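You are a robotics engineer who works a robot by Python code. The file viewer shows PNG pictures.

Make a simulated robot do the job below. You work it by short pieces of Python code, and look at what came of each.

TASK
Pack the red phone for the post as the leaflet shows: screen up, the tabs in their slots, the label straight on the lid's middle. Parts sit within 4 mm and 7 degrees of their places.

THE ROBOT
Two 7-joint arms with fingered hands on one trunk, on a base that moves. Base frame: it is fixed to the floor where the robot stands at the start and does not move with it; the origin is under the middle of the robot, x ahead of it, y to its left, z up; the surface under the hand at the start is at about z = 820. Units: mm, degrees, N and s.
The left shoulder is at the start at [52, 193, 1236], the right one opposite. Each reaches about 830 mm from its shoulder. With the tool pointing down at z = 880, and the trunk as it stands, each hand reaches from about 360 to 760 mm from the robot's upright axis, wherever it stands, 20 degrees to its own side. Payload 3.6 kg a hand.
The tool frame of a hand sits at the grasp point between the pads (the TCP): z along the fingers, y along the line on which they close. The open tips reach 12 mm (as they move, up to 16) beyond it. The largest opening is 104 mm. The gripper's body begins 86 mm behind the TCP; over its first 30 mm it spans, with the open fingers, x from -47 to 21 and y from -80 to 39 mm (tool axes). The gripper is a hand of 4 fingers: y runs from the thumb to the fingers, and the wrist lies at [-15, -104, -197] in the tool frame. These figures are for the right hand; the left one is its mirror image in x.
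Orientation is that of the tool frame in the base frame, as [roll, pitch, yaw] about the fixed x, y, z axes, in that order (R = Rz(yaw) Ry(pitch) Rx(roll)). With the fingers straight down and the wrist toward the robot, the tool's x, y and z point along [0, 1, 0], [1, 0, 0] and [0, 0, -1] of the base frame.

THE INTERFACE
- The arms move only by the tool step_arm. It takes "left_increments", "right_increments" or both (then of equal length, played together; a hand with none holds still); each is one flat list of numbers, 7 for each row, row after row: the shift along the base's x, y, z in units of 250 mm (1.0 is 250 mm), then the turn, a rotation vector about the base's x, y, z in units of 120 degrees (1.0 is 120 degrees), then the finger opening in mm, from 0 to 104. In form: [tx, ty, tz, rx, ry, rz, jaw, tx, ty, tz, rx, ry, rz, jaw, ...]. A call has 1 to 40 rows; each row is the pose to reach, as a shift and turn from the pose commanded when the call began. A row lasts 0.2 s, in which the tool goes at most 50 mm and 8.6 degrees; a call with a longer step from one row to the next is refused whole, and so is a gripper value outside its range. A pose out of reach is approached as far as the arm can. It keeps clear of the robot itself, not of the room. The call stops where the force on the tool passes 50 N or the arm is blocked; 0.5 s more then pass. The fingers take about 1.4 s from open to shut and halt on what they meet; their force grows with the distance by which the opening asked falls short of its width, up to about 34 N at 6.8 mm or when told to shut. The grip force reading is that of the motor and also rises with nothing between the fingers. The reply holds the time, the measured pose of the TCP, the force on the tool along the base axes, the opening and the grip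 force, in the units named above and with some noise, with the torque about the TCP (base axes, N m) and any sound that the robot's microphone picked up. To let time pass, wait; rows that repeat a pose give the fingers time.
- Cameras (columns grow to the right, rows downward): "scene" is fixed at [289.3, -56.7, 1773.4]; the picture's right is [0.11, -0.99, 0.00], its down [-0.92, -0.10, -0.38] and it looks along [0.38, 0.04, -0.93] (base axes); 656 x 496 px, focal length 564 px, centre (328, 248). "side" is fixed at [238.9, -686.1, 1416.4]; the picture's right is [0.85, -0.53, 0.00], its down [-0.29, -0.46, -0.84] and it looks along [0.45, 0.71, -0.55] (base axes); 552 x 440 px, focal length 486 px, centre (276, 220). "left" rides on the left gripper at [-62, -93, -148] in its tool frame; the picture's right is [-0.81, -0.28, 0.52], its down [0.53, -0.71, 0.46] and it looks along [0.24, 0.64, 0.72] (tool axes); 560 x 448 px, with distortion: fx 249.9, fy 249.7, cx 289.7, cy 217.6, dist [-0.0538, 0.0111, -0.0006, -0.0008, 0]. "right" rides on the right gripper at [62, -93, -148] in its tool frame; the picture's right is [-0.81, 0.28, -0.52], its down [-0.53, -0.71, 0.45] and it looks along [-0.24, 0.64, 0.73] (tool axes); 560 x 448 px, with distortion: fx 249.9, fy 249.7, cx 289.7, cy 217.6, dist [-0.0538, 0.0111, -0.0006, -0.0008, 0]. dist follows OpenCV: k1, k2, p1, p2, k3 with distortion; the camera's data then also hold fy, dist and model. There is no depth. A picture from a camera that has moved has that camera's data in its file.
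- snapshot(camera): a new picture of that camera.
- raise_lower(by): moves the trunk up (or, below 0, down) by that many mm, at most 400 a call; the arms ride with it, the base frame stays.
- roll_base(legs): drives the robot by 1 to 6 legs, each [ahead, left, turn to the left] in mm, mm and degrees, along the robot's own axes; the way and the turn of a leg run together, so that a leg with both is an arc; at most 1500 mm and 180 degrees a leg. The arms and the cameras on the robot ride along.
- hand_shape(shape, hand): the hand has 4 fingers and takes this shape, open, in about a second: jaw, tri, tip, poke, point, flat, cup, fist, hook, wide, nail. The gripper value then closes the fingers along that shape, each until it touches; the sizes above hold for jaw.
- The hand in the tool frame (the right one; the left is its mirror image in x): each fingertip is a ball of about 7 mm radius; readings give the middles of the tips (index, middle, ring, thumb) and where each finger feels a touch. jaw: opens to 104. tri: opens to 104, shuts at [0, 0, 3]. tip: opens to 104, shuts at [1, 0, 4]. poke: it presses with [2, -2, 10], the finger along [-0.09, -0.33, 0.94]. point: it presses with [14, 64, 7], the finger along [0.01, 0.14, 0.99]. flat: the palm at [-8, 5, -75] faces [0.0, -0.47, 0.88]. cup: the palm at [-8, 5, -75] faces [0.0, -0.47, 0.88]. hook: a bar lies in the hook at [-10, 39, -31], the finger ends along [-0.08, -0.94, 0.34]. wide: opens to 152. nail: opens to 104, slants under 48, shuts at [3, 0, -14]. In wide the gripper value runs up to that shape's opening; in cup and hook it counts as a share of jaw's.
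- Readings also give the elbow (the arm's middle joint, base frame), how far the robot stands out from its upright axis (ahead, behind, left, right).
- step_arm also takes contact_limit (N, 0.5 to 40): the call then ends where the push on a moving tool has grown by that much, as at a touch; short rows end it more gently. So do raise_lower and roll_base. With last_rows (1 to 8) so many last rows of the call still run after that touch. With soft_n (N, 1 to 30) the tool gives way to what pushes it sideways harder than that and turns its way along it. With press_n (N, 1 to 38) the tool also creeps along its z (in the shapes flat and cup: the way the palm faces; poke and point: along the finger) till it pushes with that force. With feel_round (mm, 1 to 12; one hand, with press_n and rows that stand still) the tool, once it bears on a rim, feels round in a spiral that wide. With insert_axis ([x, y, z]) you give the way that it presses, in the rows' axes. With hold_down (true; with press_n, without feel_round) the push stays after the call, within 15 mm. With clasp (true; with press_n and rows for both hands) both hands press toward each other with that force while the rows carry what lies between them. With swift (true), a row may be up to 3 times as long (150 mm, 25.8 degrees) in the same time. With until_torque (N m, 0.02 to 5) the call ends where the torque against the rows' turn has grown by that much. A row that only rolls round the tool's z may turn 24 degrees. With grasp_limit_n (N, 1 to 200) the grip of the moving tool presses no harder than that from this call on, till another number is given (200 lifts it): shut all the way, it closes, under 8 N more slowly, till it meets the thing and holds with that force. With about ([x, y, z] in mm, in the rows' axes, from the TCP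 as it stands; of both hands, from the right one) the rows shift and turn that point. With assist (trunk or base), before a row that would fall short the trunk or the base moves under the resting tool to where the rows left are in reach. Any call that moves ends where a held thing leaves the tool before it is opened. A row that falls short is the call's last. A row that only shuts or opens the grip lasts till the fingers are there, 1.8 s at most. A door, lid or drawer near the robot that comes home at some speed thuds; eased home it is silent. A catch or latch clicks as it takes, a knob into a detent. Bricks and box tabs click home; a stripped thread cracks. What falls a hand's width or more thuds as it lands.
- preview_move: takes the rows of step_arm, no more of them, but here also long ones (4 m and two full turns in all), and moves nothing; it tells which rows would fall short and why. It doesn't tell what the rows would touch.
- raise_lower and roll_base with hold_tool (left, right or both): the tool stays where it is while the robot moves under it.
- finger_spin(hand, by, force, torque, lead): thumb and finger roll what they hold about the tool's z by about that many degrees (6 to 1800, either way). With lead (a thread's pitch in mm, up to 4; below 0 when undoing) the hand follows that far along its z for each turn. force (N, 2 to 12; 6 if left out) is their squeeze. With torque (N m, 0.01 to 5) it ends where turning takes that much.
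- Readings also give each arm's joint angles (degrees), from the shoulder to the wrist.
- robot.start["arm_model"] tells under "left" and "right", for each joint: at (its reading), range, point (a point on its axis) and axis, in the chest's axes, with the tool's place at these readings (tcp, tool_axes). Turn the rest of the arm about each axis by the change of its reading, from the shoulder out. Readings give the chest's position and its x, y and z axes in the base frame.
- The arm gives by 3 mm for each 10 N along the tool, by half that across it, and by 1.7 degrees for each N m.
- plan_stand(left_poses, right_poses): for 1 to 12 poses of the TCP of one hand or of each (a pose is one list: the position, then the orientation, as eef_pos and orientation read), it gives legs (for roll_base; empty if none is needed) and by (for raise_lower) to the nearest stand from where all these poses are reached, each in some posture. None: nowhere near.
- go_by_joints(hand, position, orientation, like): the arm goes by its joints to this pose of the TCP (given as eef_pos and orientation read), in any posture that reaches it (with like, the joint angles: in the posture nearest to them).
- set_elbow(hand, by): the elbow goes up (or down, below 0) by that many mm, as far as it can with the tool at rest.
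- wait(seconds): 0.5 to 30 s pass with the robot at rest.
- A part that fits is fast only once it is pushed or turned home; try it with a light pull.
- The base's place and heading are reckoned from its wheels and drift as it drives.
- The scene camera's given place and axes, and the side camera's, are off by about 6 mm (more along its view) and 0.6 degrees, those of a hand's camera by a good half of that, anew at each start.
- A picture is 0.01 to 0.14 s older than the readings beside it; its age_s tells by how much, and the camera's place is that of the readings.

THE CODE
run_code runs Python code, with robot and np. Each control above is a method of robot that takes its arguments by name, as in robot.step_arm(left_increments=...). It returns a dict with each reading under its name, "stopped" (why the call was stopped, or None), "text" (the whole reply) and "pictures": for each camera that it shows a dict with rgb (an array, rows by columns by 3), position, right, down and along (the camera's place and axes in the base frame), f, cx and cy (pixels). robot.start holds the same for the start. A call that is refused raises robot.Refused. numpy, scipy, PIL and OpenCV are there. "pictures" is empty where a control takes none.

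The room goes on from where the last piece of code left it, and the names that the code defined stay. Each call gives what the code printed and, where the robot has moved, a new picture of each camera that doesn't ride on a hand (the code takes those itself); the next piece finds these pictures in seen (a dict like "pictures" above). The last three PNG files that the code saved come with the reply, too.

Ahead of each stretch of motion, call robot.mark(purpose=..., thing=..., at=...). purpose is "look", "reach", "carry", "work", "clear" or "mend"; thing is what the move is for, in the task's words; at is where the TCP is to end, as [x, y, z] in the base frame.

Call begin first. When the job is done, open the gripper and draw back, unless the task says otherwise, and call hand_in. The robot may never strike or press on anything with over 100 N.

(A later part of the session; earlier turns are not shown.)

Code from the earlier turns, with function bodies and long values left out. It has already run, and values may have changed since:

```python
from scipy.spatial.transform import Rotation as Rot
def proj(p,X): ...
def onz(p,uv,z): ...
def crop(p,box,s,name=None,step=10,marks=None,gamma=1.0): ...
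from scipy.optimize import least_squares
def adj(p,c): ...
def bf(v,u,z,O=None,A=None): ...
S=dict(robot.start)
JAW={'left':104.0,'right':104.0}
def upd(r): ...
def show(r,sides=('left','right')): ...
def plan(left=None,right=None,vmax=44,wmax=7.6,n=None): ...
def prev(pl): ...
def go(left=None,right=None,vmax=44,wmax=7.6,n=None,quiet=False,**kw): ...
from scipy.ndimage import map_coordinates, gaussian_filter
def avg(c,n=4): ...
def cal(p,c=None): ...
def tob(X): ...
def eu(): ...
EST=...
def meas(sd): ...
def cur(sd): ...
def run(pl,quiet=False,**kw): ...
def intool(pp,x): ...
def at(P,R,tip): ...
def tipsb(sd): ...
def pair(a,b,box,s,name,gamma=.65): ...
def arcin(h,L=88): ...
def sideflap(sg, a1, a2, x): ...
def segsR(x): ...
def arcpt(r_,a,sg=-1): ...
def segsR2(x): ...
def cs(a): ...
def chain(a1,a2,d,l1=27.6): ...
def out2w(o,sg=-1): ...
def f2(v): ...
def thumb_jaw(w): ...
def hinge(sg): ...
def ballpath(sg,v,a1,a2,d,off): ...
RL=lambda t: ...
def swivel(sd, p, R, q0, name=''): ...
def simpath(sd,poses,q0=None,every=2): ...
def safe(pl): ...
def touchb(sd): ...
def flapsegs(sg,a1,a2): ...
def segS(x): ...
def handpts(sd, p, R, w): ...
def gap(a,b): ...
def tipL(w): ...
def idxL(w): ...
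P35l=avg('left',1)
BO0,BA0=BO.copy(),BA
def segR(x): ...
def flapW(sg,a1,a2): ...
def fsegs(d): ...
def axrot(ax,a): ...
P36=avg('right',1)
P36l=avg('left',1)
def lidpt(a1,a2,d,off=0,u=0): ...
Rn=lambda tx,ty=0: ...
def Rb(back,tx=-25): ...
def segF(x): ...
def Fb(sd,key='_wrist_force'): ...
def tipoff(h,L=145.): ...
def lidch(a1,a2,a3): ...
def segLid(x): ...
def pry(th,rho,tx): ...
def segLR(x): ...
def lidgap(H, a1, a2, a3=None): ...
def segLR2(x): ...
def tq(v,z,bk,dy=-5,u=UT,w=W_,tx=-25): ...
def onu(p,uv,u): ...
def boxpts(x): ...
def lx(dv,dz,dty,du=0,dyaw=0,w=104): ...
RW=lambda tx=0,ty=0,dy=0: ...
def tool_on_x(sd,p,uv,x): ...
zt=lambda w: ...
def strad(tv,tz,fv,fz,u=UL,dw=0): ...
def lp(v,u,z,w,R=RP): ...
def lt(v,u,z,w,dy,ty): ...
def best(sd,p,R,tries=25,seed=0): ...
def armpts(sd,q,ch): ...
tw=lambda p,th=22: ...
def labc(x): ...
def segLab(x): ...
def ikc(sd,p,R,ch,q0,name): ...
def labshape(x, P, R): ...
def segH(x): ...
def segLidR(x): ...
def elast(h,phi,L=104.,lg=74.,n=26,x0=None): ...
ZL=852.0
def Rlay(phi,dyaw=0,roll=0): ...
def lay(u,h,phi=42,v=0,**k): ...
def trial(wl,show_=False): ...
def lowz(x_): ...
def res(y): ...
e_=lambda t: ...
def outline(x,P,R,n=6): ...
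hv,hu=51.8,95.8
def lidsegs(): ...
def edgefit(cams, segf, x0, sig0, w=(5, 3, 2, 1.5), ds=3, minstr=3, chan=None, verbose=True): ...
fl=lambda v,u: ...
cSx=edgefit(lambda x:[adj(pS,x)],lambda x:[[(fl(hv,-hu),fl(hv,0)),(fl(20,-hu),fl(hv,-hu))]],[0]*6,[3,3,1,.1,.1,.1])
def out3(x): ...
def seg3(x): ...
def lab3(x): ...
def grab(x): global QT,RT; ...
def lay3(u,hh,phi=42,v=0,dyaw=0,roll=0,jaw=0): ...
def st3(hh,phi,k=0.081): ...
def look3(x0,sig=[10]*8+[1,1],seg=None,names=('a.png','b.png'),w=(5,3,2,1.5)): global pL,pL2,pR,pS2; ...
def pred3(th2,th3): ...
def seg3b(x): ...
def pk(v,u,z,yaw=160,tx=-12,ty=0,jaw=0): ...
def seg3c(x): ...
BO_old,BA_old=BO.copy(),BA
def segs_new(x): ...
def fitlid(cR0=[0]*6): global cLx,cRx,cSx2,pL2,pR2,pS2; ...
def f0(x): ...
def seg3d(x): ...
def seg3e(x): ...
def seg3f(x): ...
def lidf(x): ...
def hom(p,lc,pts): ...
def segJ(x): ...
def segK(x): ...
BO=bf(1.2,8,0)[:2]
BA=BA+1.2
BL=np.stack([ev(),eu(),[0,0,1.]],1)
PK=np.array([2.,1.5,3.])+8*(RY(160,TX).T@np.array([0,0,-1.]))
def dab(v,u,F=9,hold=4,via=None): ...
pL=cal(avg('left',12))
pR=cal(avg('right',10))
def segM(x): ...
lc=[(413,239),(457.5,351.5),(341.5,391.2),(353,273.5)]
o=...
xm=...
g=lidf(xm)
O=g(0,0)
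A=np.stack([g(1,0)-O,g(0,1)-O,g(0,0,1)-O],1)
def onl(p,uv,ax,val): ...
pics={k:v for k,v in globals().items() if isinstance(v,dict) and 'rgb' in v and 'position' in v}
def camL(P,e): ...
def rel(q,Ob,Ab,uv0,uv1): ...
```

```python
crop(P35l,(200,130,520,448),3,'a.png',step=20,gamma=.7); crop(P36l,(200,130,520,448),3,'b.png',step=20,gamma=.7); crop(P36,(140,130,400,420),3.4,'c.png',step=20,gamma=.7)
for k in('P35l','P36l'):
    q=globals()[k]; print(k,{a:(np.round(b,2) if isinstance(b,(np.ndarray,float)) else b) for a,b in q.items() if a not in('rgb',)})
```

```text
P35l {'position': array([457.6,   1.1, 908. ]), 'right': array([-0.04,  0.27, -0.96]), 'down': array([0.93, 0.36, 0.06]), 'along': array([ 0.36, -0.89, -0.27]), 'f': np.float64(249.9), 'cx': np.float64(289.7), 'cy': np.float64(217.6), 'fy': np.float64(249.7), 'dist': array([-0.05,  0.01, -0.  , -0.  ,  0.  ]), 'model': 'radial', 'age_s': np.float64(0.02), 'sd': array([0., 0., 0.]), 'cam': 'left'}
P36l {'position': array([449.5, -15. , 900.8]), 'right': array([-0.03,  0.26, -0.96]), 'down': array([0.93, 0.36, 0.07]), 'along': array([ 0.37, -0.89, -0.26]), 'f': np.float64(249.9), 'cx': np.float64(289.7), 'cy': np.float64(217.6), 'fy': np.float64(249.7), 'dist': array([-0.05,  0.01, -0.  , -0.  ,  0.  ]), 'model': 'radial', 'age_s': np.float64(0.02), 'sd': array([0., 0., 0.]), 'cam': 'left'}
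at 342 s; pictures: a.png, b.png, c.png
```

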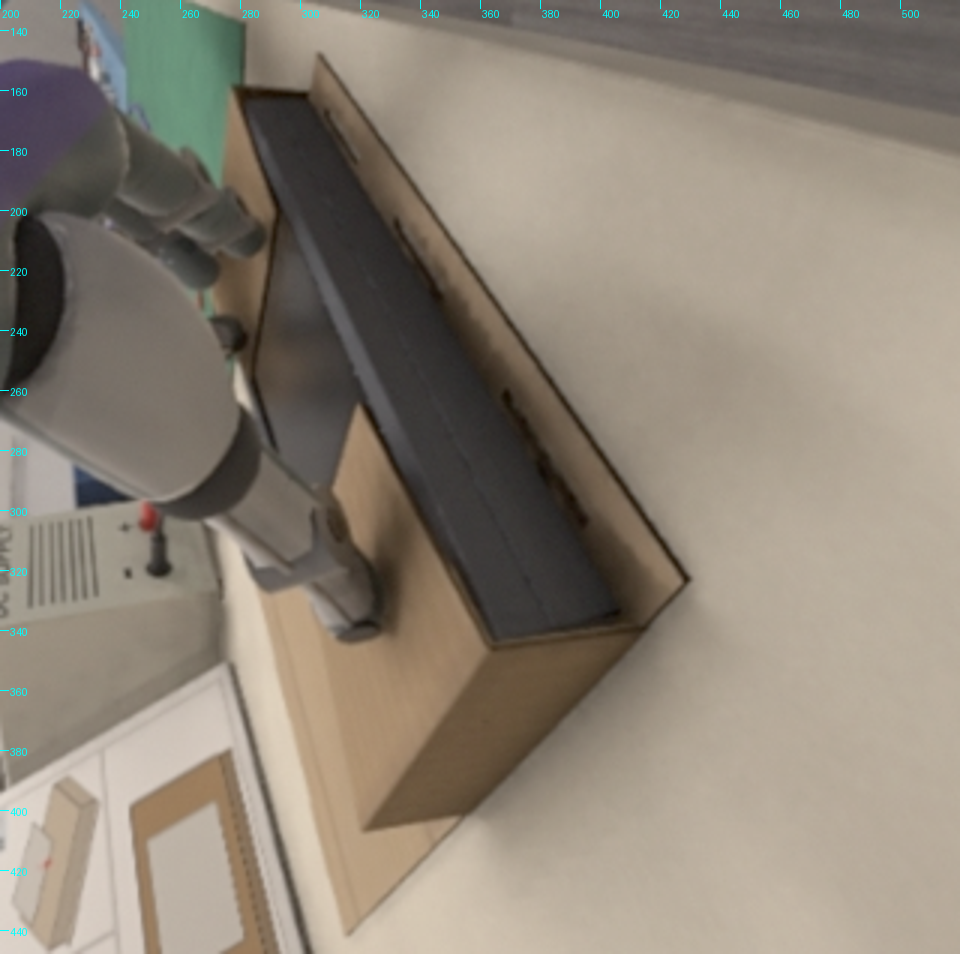

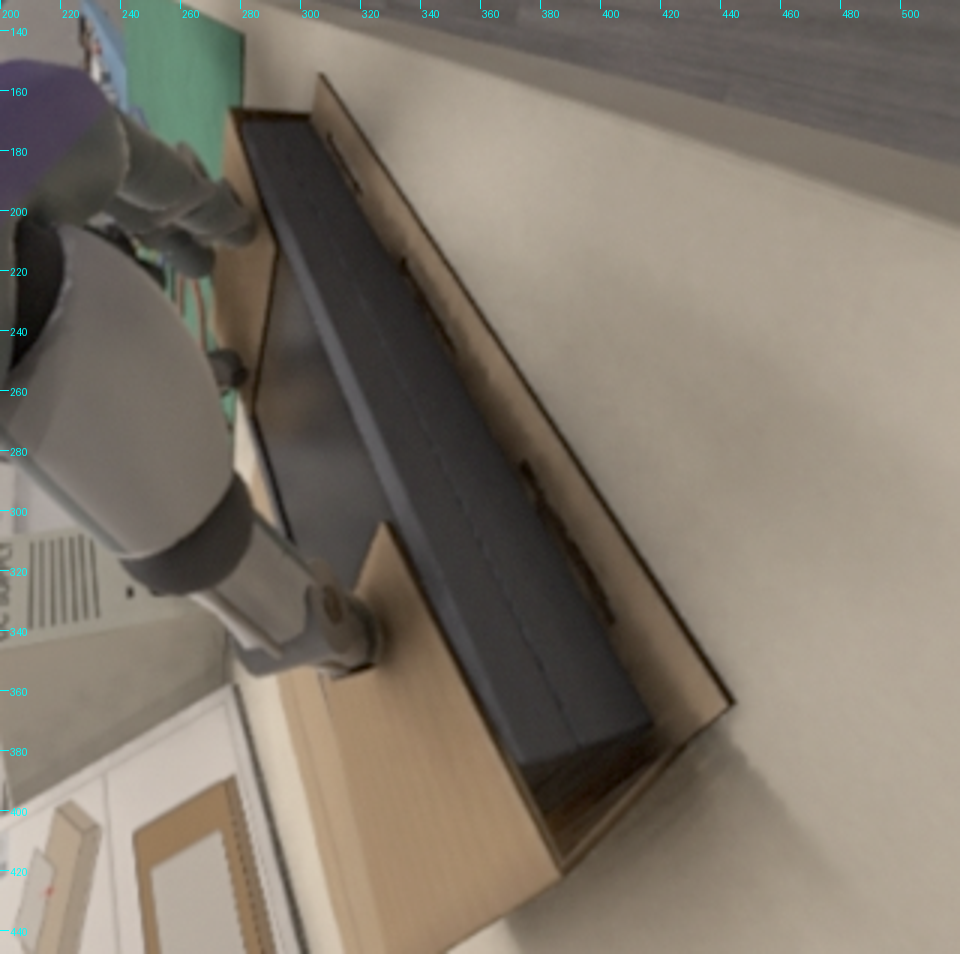

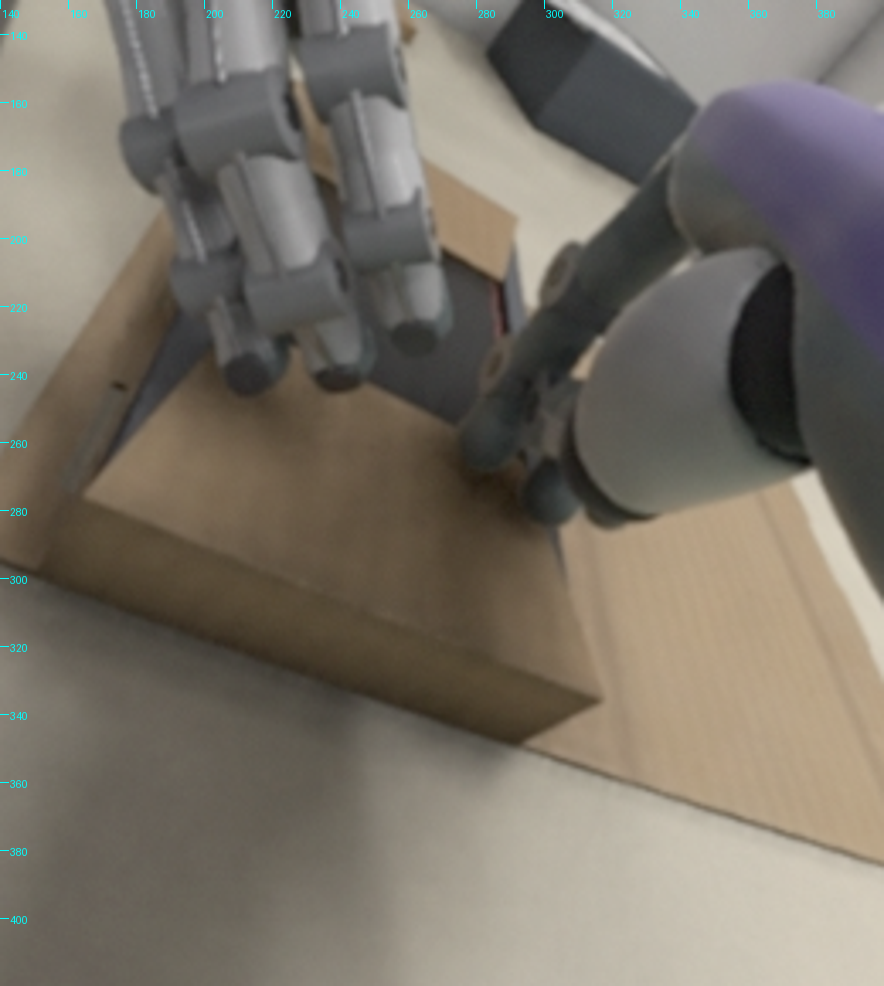

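```python
P,R=cur('left'); TH=np.array(S['left_fingertips'][3]); print(TH,tob(P+R@TH).round())
pre=(at(bf(0,118,841),R,TH),R,40); mid=(at(bf(1,121,880),R,TH),R,40); end=(at(bf(0,99.5,841),R,TH),R,40)
pl=safe(plan(left=[mid,pre],vmax=30)); prev(pl)
IX=np.array(S['left_fingertips'][0]); print('index at end',tob(end[0]+R@IX).round(),'cam',tob(end[0]+R@[-62,-93,-148]).round(),'mid',tob(end[0]+R@np.array(S['left_fingertips'][1])).round())
o=simpath('left',pl['left']+[end],every=2); tipsb('right'); print(S['right_wrist_force'])
```

```text
[ -0.1 -28.5   3.4] [  4. 114. 950.]
left elbow y max 197 err 0.0 q end [  64.    4.  -46.   45.  111.  -91. -108.]
rows {'left': 5} every row is in reach
left fingertips at the last pose, as now bent (base frame): [[605.0, -59.0, 878.0], [620.0, -4.0, 896.0], [636.0, 3.0, 902.0], [614.0, -18.0, 842.0]]
index at end [  3.  59. 878.] cam [-95. 234. 903.] mid [  0. 114. 896.]
    0 [ 65.   9. -44.  66. 114. -88. -90.] 0.0 [ 359.  197. 1030.]
    2 [  64.    7.  -45.   55.  112.  -90. -100.] 0.0 [ 361.  184. 1024.]
    4 [  64.    4.  -46.   45.  111.  -91. -108.] 0.0 [ 368.  169. 1023.]
    5 [  62.    4.  -47.   50.  111.  -89. -106.] 0.0 [ 360.  166. 1015.]
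right thumb [ -4.  -63.7 896. ] index [  0.8 -41.1 858.8]
[-1.0, -1.9, 8.3]
at 342 s; pictures: scene, side
```

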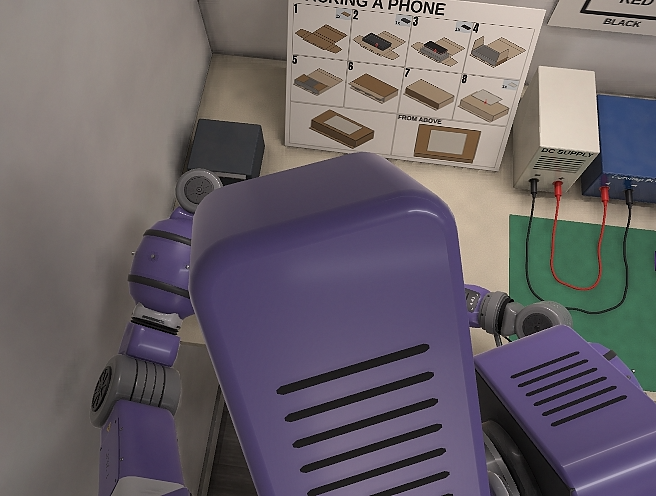

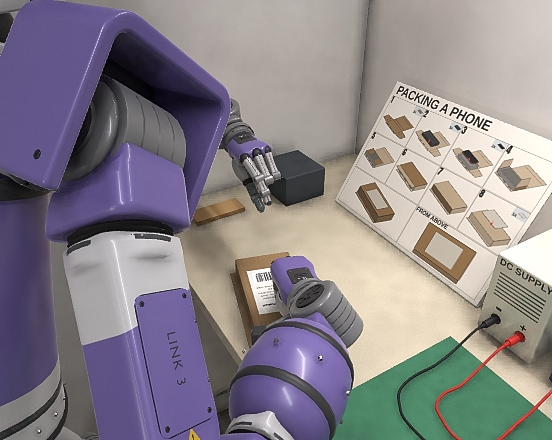

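```python
robot.mark(purpose='mend',thing='box side wall',at=[round(float(a)) for a in end[0]])
r=run(pl,quiet=True); print(r['stopped'],S['left_wrist_force']); tipsb('left')
pa=cal(avg('left',4))
if not r['stopped']:
    r=go(left=[end],vmax=3.5,contact_limit=5); tipsb('left'); tipsb('right'); print(S['right_wrist_force'])
pL=cal(avg('left',6)); pR=cal(avg('right',6))
crop(pa,(260,190,480,420),4.2,'a.png',step=20,gamma=.7); crop(pL,(260,190,480,420),4.2,'b.png',step=20,gamma=.7); crop(pR,(140,150,400,420),3.6,'c.png',step=20)
```

```text
None [-0.1, -0.2, -0.1]
left thumb [ -0.9 117.1 840.9] index [  2.4  76.5 878.1]
t 346.0 stopped stopped in row 7 (left hand): the force on the tool changed by as much as was asked; the commanded pose now lies on the row's line, as far along as the tool got
  left [606.5, -52.8, 863.9] [138.2, -6.1, -7.6] F [0.9, 1.9, -0.5] M [0.04, 0.01, 0.01] w 39.5 0.0 
     q [61.3, 4.1, -45.1, 51.1, 108.9, -89.2, -105.2] elb [359.3, 166.7, 1011.8] tips [[-0.2, 26.7, 3.0], [8.8, -2.8, -46.3], [24.8, -7.5, -55.5], [0.2, -25.5, 3.5]]
  > left_touch: [-, -, -, [-2.7, -20.7, 6.5]]
  > right_touch: [[5.0, -1.0, 10.0], -, -, -]
  > left joints allow a turn about the tool's z of: [70.0, -260.0]
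  > stops so far: 1
  > stopped in row 7 (left hand): the force on the tool changed by as much as was asked; the commanded pose now lies on the row's line, as far along as the tool got
left thumb [  1.2  99.  844.4] index [  4.1  60.3 879.4]
right thumb [ -4.7 -61.5 897.3] index [ -0.5 -41.4 859.1]
[-0.5, -0.3, 3.4]
at 346 s; pictures: scene, side, a.png, b.png, c.png
```

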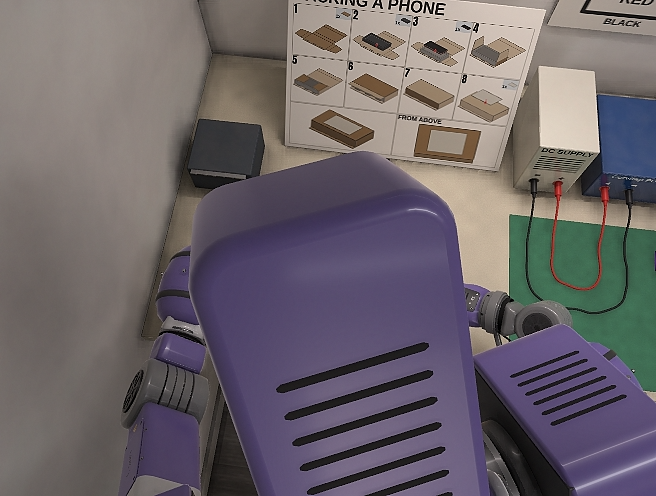

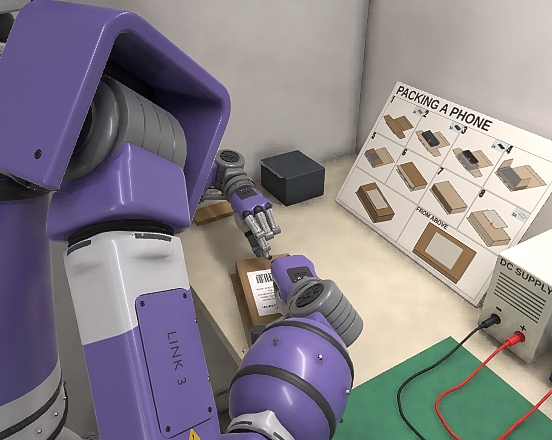

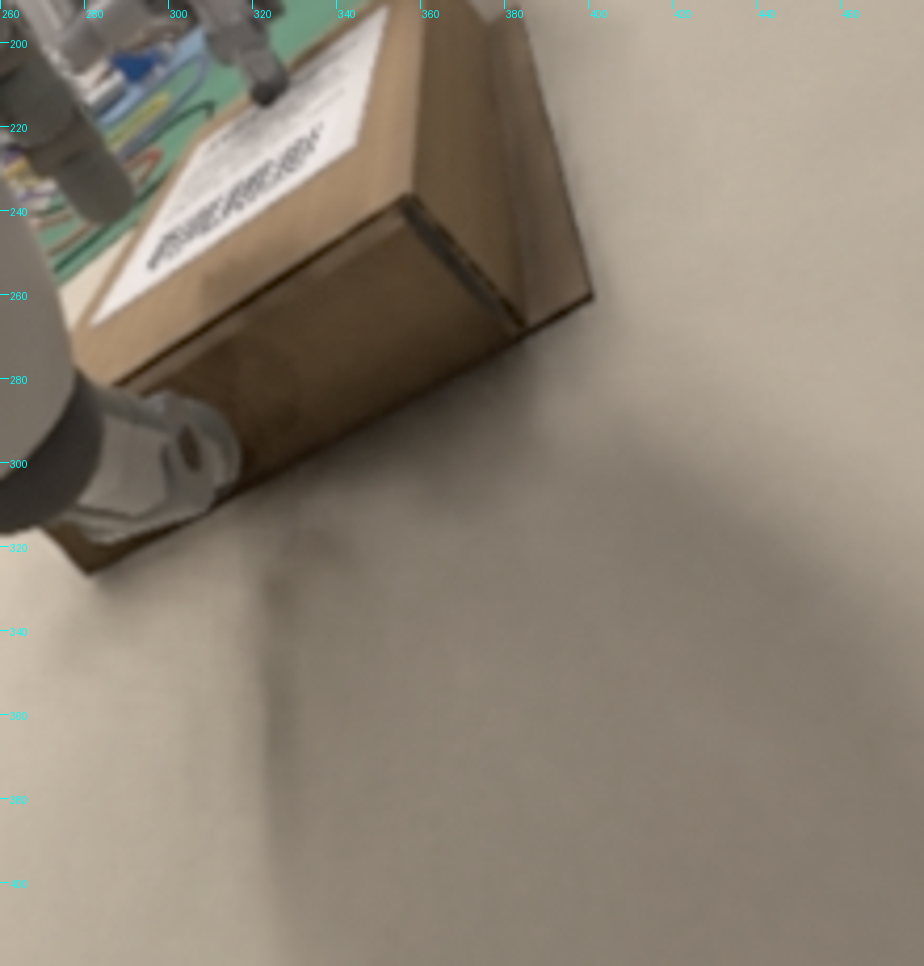

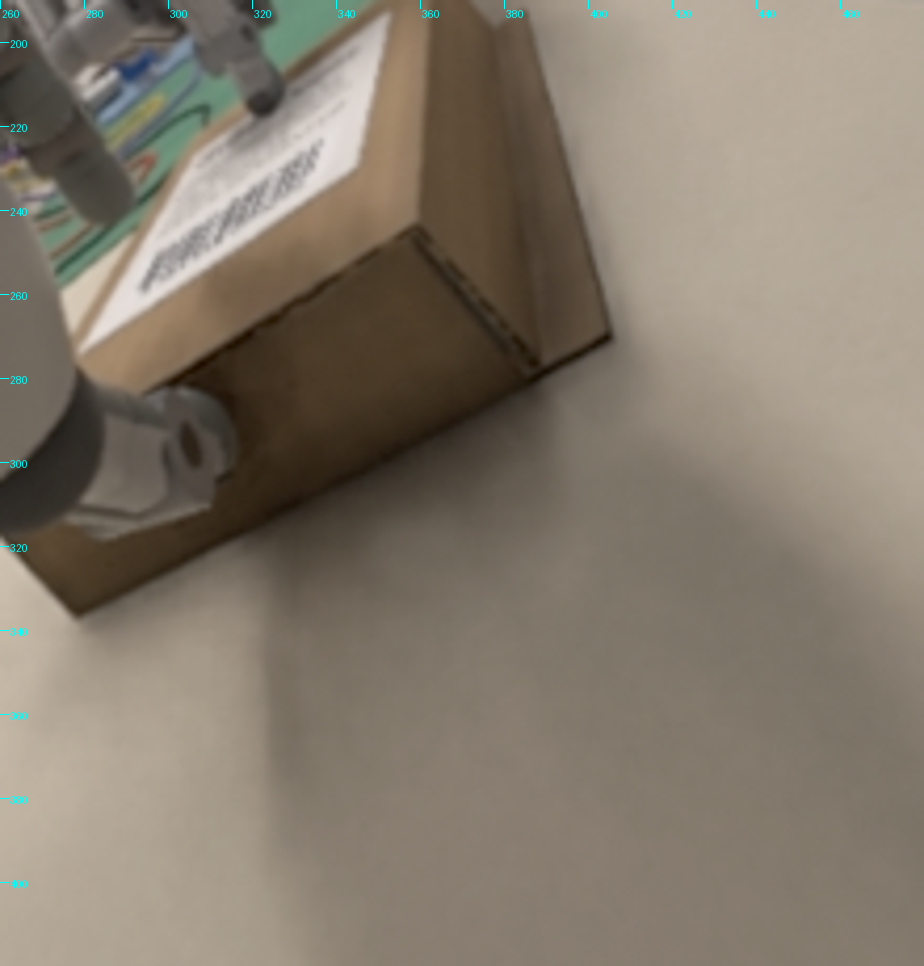

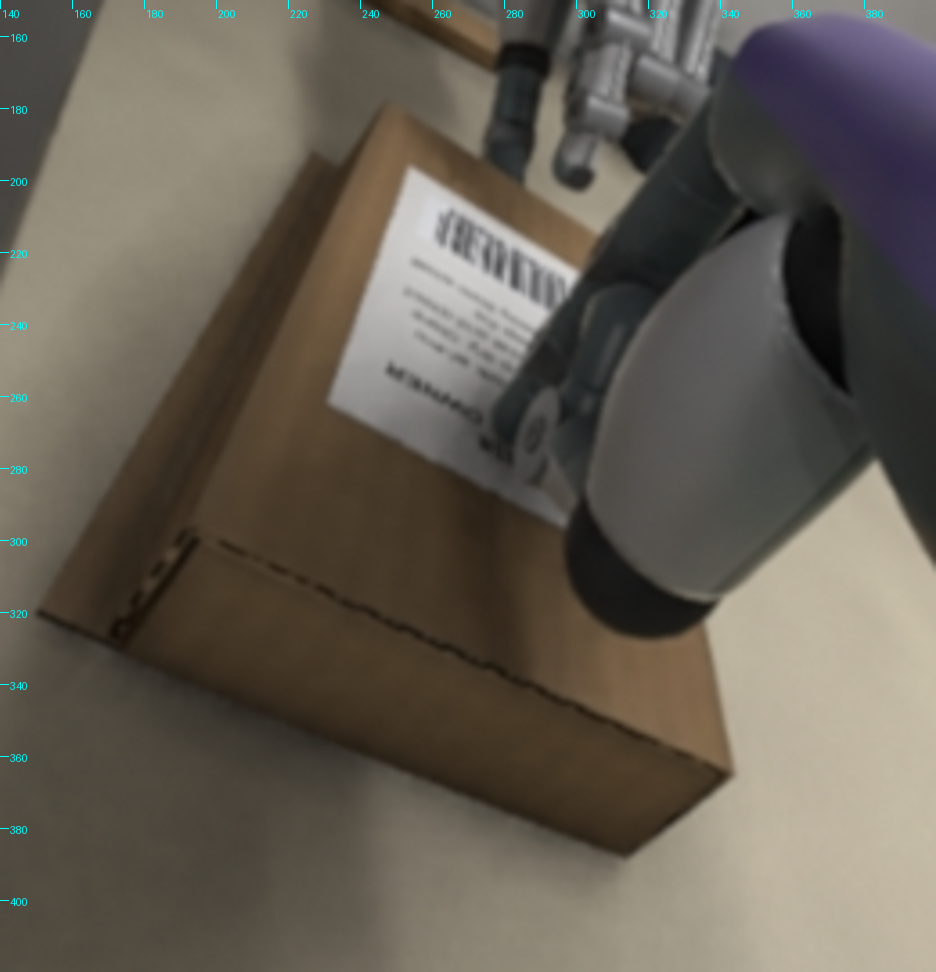

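```python
EST['right']=meas('right')
P,R=cur('left'); Pr,Rr=cur('right')
tl=(np.array([613,-44,978.]),R,104); tr=pk(85,-125,ZL+80,160,-12,jaw=104)
pl=plan(left=[(P+13*eu()+[0,0,3],R,40),(P+17*eu()+[0,0,45],R,50),tl],right=[(Pr+[0,0,22],Rr,104),tr],vmax=26,wmax=5)
safe(pl); prev(pl)
for a,b in zip(pl['left'],pl['right']): print(tob(a[0]+R@np.array([0,-a[2]/2-8.5,3])).round(),round(a[2]),tob(b[0]+b[1]@PK).round())
robot.mark(purpose='clear',thing='box',at=[round(float(a)) for a in tr[0]])
r=run(pl)
pL=cal(avg('left',10)); pR=cal(avg('right',10)); pS=adj(cal(avg('side',10)),cSx)
crop(pL,(300,220,520,448),4.4,'a.png',step=20,gamma=.7); crop(pR,(90,90,330,330),4.2,'b.png',step=20,gamma=.9); crop(pS,(220,235,335,365),8,'c.png',step=20)
```

```text
left elbow y max 196 err 0.0 q end [ 65.   9. -42.  70. 112. -89. -86.]
rows {'left': 8, 'right': 8} every row is in reach
left fingertips at the last pose, as now bent (base frame): [[607.0, -65.0, 992.0], [621.0, -10.0, 1010.0], [638.0, -3.0, 1016.0], [616.0, -26.0, 957.0]]
right fingertips at the last pose, as now bent (base frame): [[620.0, -279.0, 939.0], [627.0, -294.0, 987.0], [641.0, -303.0, 994.0], [614.0, -286.0, 981.0]]
[  1. 113. 845.] 40 [ -0. -38. 865.]
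[  0. 120. 864.] 45 [  3. -42. 889.]
[  0. 122. 885.] 50 [ 15. -54. 907.]
[  0. 127. 899.] 63 [ 30. -69. 919.]
[  1. 131. 913.] 76 [ 47. -86. 926.]
[  1. 134. 924.] 89 [  64. -104.  930.]
[  2. 135. 932.] 99 [  78. -118.  932.]
[  2. 136. 936.] 104 [  85. -125.  932.]
t 348.1 stopped None
  left [613.8, -43.8, 975.4] [138.2, -6.1, -7.6] F [-0.5, -0.1, -0.1] M [-0.02, -0.03, -0.02] w 98.6 0.0 
     q [65.2, 8.7, -42.0, 70.1, 112.0, -88.3, -85.7] elb [358.8, 195.3, 1029.1] tips [[-0.2, 57.9, 1.8], [8.8, -2.8, -46.3], [24.8, -7.5, -55.5], [-0.2, -57.0, 1.7]]
  right [624.7, -278.6, 941.5] [168.0, -0.1, 160.1] F [-0.1, -0.4, -0.4] M [0.02, 0.0, 0.03] w 0.1 0.1 
     q [-21.3, 49.0, 39.9, 126.7, 92.8, -61.4, -44.0] elb [331.9, -546.5, 1083.0] tips [[1.1, 1.0, 3.4], [-8.2, -4.1, -46.9], [-24.7, -7.1, -55.8], [5.7, -3.0, -40.9]]
  > left joints allow a turn about the tool's z of: [100.0, -230.0]
  > right joints allow a turn about the tool's z of: [40.0, -180.0]
  > stops so far: 1
at 348 s; pictures: scene, side, a.png, b.png, c.png
```

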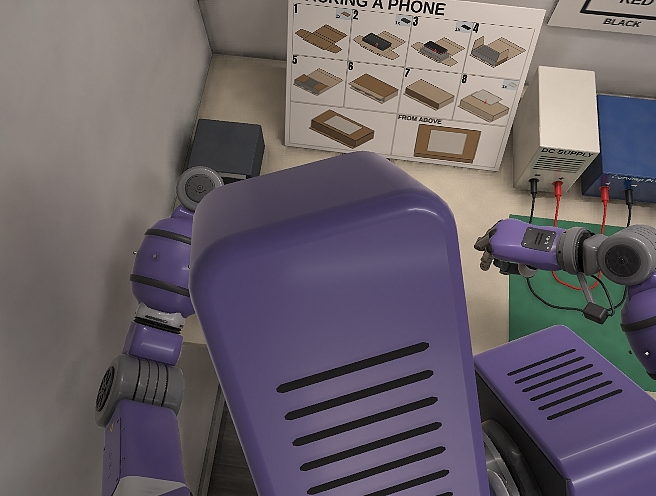

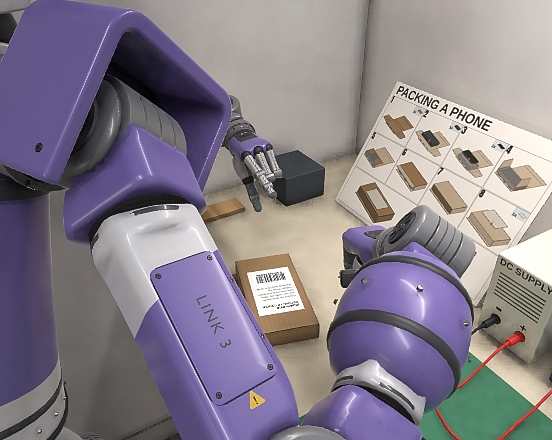

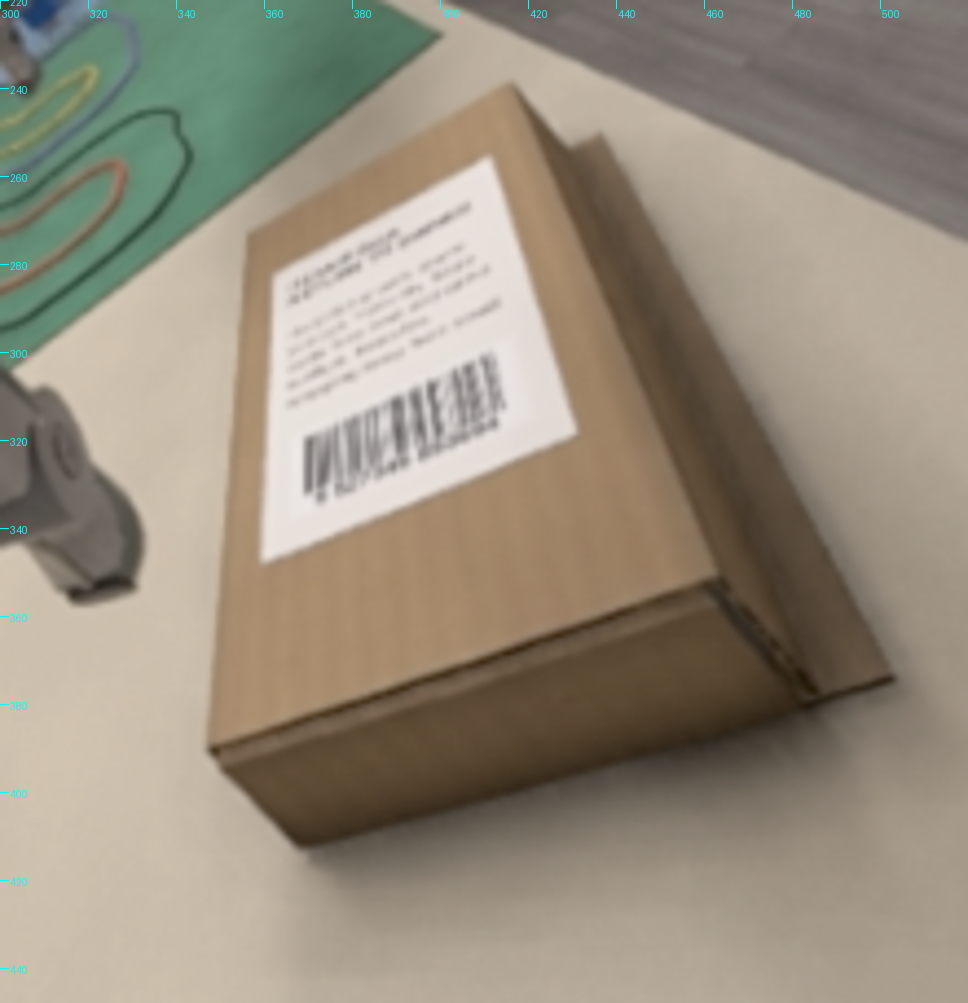

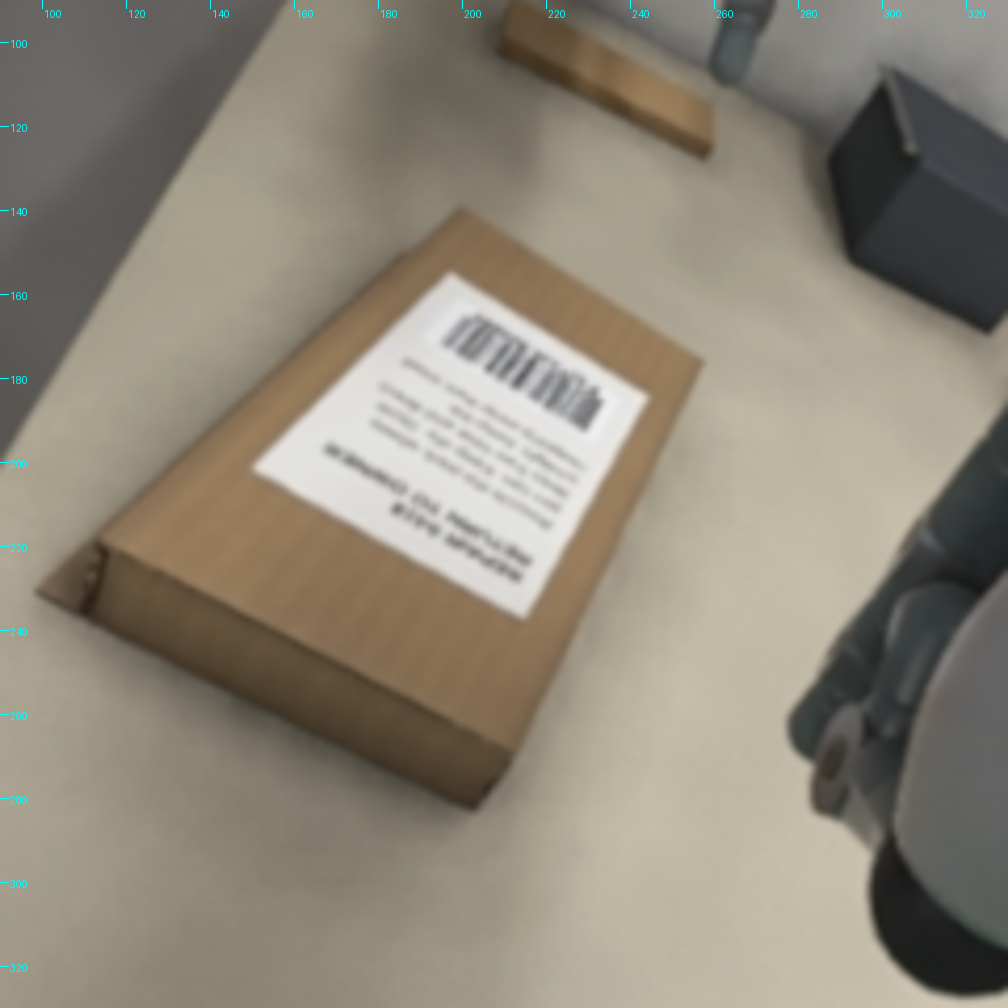

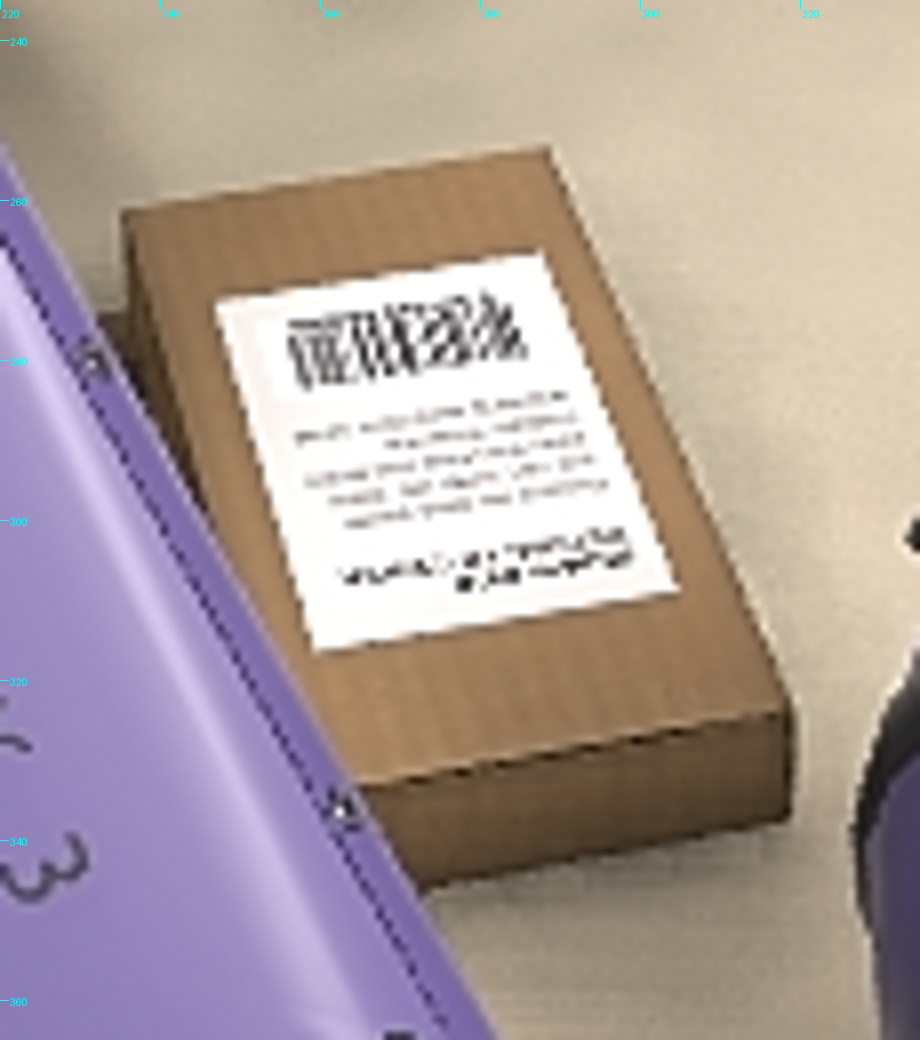

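```python
robot.mark(purpose='clear',thing='box',at=[round(float(a)) for a in meas('right')[0]])
r=upd(robot.hand_shape(shape='jaw',hand='right')); JAW['right']=104; show(r)
pL=cal(avg('left',10)); pR=cal(avg('right',10)); pS=adj(cal(avg('side',10)),cSx)
print('left ',hom(pL,[(463,351),(347,389.8),(356.3,273),(416.5,238.6)],[(431.4,318.6),(359.3,348),(362,282.3),(411.6,255.2)]).tolist())
print('right',hom(pR,[(199.8,139),(257.6,176),(212.5,269),(113,218)],[(197.2,154.3),(244.7,184.4),(215.3,237.4),(149.8,201.2)]).tolist())
def segF(x):
    g=lidf(x); a,b=x[6],x[7]; cv,cu,ya,lw,ll=x[8:13]; c,s=np.cos(np.radians(ya)),np.sin(np.radians(ya))
    L=lambda t,d:g(cv+c*t-s*d,cu+s*t+c*d,.3); lab=[(L(-lw,-ll),L(lw,-ll)),(L(-lw,-ll),L(-lw,ll)),(L(lw,-ll),L(lw,ll)),(L(-lw,ll),L(lw,ll))]
    return [[(g(-a,-b),g(-a,b)),(g(-a,b),g(a,b)),(g(a,-b),g(a,b)),(g(-a,-b),g(a,-b))]+lab,
            [(g(-a,60),g(-a,b)),(g(-a,b),g(a,b)),(g(a,-b),g(a,b)),(g(-a,-b),g(a,-b))]+lab,
            [(g(-a,20),g(-a,b)),(g(-a,b),g(a,b)),(g(a,-b),g(a,b)),(g(-25,-b),g(a,-b))]+lab]
def cams(x): return [adj(pL,x[13:19]),adj(pR,x[19:25]),adj(pS,x[25:31])]
C=[(0,[(463,351),(347,389.8),(356.3,273),(416.5,238.6)]),(1,[(199.8,139),(257.6,176),(212.5,269),(113,218)]),(2,[(235,261.2),(288.8,253),(318.8,322.8)])]
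x0=np.r_[0,-3,0,0,0,0,51.65,95.95,.5,0,0,38.3,57.6,[0]*18]; sg=np.r_[5,5,1,2,1,.3,.5,.5,5,5,3,.6,1,[1.5,1.5,1.5,.3,.3,.3],[1,1,1,.2,.2,.2],[2,2,3,.05,.05,.2]]
o=least_squares(lambda x:np.r_[np.concatenate([proj(cams(x)[i],lidf(x)(v,u)[None])[0]-uv for i,uvs in C for uv,(v,u) in zip(uvs,((-hv,hu),(hv,hu),(hv,-hu),(-hv,-hu)))])/.4,(x-x0)/sg],x0)
xf_=edgefit(cams,segF,o.x,sg,w=(1.8,1.5,1.2),minstr=1.5); print('lid',xf_[:8].round(2),'label dv,du,yaw,half sizes',xf_[8:13].round(2))
print('box centre',lidf(xf_)(0,0).round(1),'start',BO0.round(1),'turned',round(BA+xf_[3]-BA0,1))
print('wall',rel(pL,lidf(xf_)(0,0)[:2],BA+xf_[3],(347,389.8),(350.2,394.4)))
crop(pL,(335,340,510,425),6,'a.png',step=10,gamma=.6); crop(pR,(90,190,230,290),7,'b.png',step=10,gamma=.6)
```

```text
t 349.0 stopped None
  left [613.7, -44.0, 975.1] [138.1, -6.1, -7.5] F [-0.7, 0.2, 0.1] M [-0.01, 0.01, 0.0] w 98.6 0.1 
     q [65.1, 8.7, -42.0, 70.0, 112.1, -88.3, -85.8] elb [358.4, 197.3, 1031.0] tips [[-0.3, 58.9, 2.0], [8.8, -2.8, -46.3], [24.8, -7.5, -55.5], [0.3, -60.1, 2.1]]
  right [624.3, -278.7, 941.5] [168.1, 0.0, 160.1] F [1.0, -0.3, 0.0] M [0.01, -0.03, 0.03] w 95.0 0.1 
     q [-21.3, 48.9, 40.0, 126.8, 92.7, -61.4, -43.9] elb [332.9, -546.3, 1079.9] tips [[5.4, 55.8, 4.2], [-12.6, 52.3, 5.5], [-29.0, 50.9, 1.3], [-0.4, -55.9, 2.9]]
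  > stops so far: 1
 raw lid [[-53.599998474121094, 93.80000305175781], [47.400001525878906, 92.69999694824219], [46.70000076293945, -98.0999984741211], [-54.900001525878906, -95.5999984741211]]
left  [[-37.29999923706055, 54.5], [40.400001525878906, 54.099998474121094], [40.20000076293945, -61.599998474121094], [-38.0, -61.70000076293945]]
 raw lid [[-51.79999923706055, 91.0], [49.29999923706055, 91.4000015258789], [48.79999923706055, -98.4000015258789], [-52.5, -98.9000015258789]]
right [[-38.5, 58.79999923706055], [40.099998474121094, 57.70000076293945], [39.20000076293945, -57.599998474121094], [-38.900001525878906, -57.099998474121094]]
   seg res [(0, 60, -0.0), (1, 34, 0.1), (2, 63, 0.1), (3, 34, 0.2), (4, 25, -0.2), (5, 38, -0.0), (6, 38, -0.2), (7, 25, -0.2)]
   seg res [(0, 11, -0.2), (1, 34, -0.2), (2, 63, -0.1), (3, 34, -0.0), (4, 25, 0.0), (5, 38, 0.1), (6, 38, 0.1), (7, 25, 0.3)]
   seg res [(0, 22, -0.1), (1, 34, -0.1), (2, 63, -0.0), (3, 25, -0.1), (4, 25, 0.1), (5, 38, 0.0), (6, 38, 0.0), (7, 25, 0.2)]
lid [-0.75 -2.46 -0.5  -0.36 -0.24 -0.24 51.69 96.41] label dv,du,yaw,half sizes [ 0.58 -1.49 -0.43 38.31 57.39]
box centre [ 577.8 -132.5  851.5] start [ 585.1 -162. ] turned 6.7
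wall (array([-3.9,  1.6]), [[-2.7, 3.9, -1.5], [-1.4, 2.6, -3.0], [-0.1, 1.2, -4.5]])
at 349 s; pictures: scene, side, a.png, b.png
```

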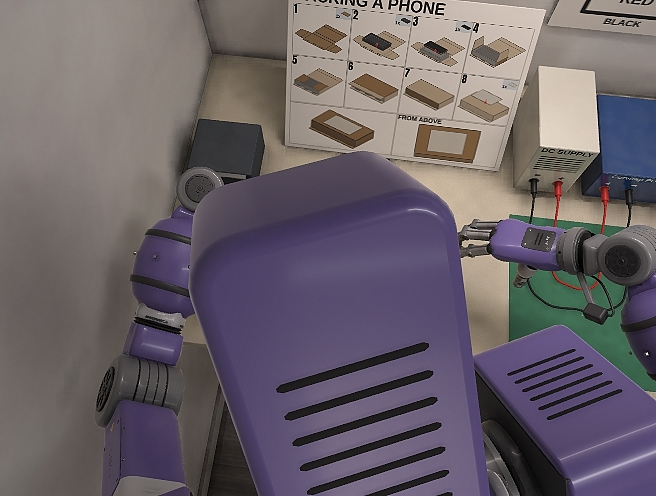

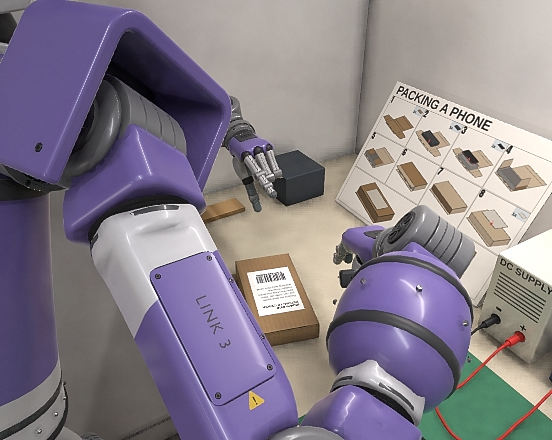

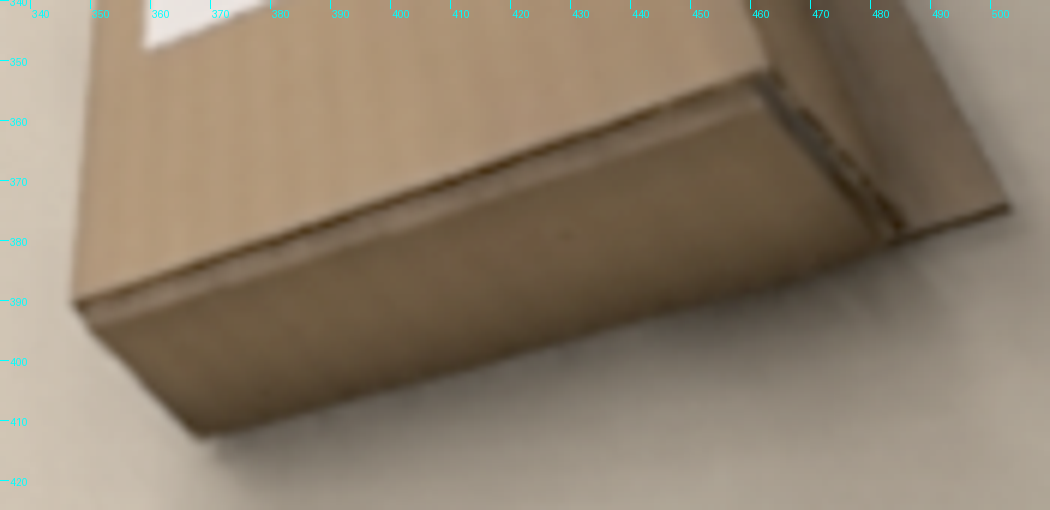

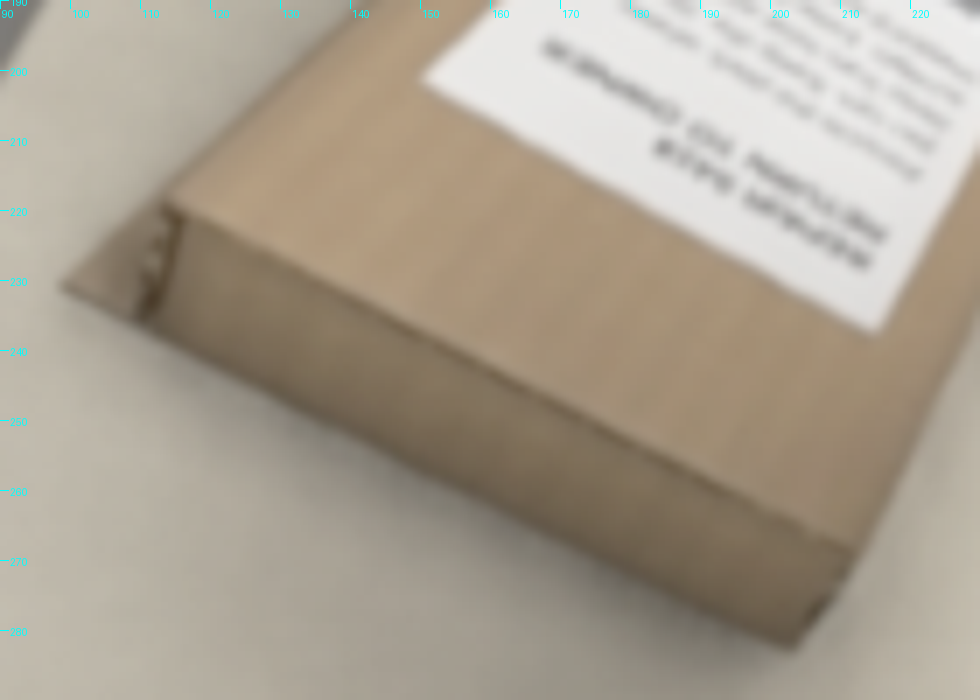

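```python
r=upd(robot.wait(seconds=4)); print([l for l in r['text'].split('\n') if 'heard' in l or 'stop' in l])
p2=cal(avg('left',10)); r2=cal(avg('right',10))
def prof(p,a,b):
    a=np.array(a,float);b=np.array(b,float); t=(b-a)/np.linalg.norm(b-a); n=np.array([-t[1],t[0]]); ss=np.arange(-4,12,.5)
    q=np.linspace(a,b,60)[:,None]+ss[None,:,None]*n; g=p['rgb'].astype(float).mean(2)
    return map_coordinates(g,[q[...,1]-.5,q[...,0]-.5],order=1).mean(0).round()
print(prof(pL,(360,385.4),(450,355.2))); print(prof(p2,(360,385.4),(450,355.2)))
crop(p2,(320,225,520,430),4.8,'a.png',step=20,gamma=.7); crop(r2,(85,120,280,295),5,'b.png',step=20,gamma=.8)
```

```text
['stops so far: 1']
[103. 103. 103. 104. 104. 105. 104.  99.  87.  68.  47.  34.  31.  38.
  46.  52.  56.  58.  60.  59.  55.  50.  45.  42.  41.  41.  42.  42.
  43.  43.  43.  44.]
[104. 104. 104. 105. 106. 106. 105.  98.  84.  64.  44.  33.  33.  41.
  48.  53.  57.  60.  61.  59.  55.  49.  45.  42.  42.  42.  42.  43.
  43.  43.  44.  44.]
at 353 s; pictures: scene, side, a.png, b.png
```

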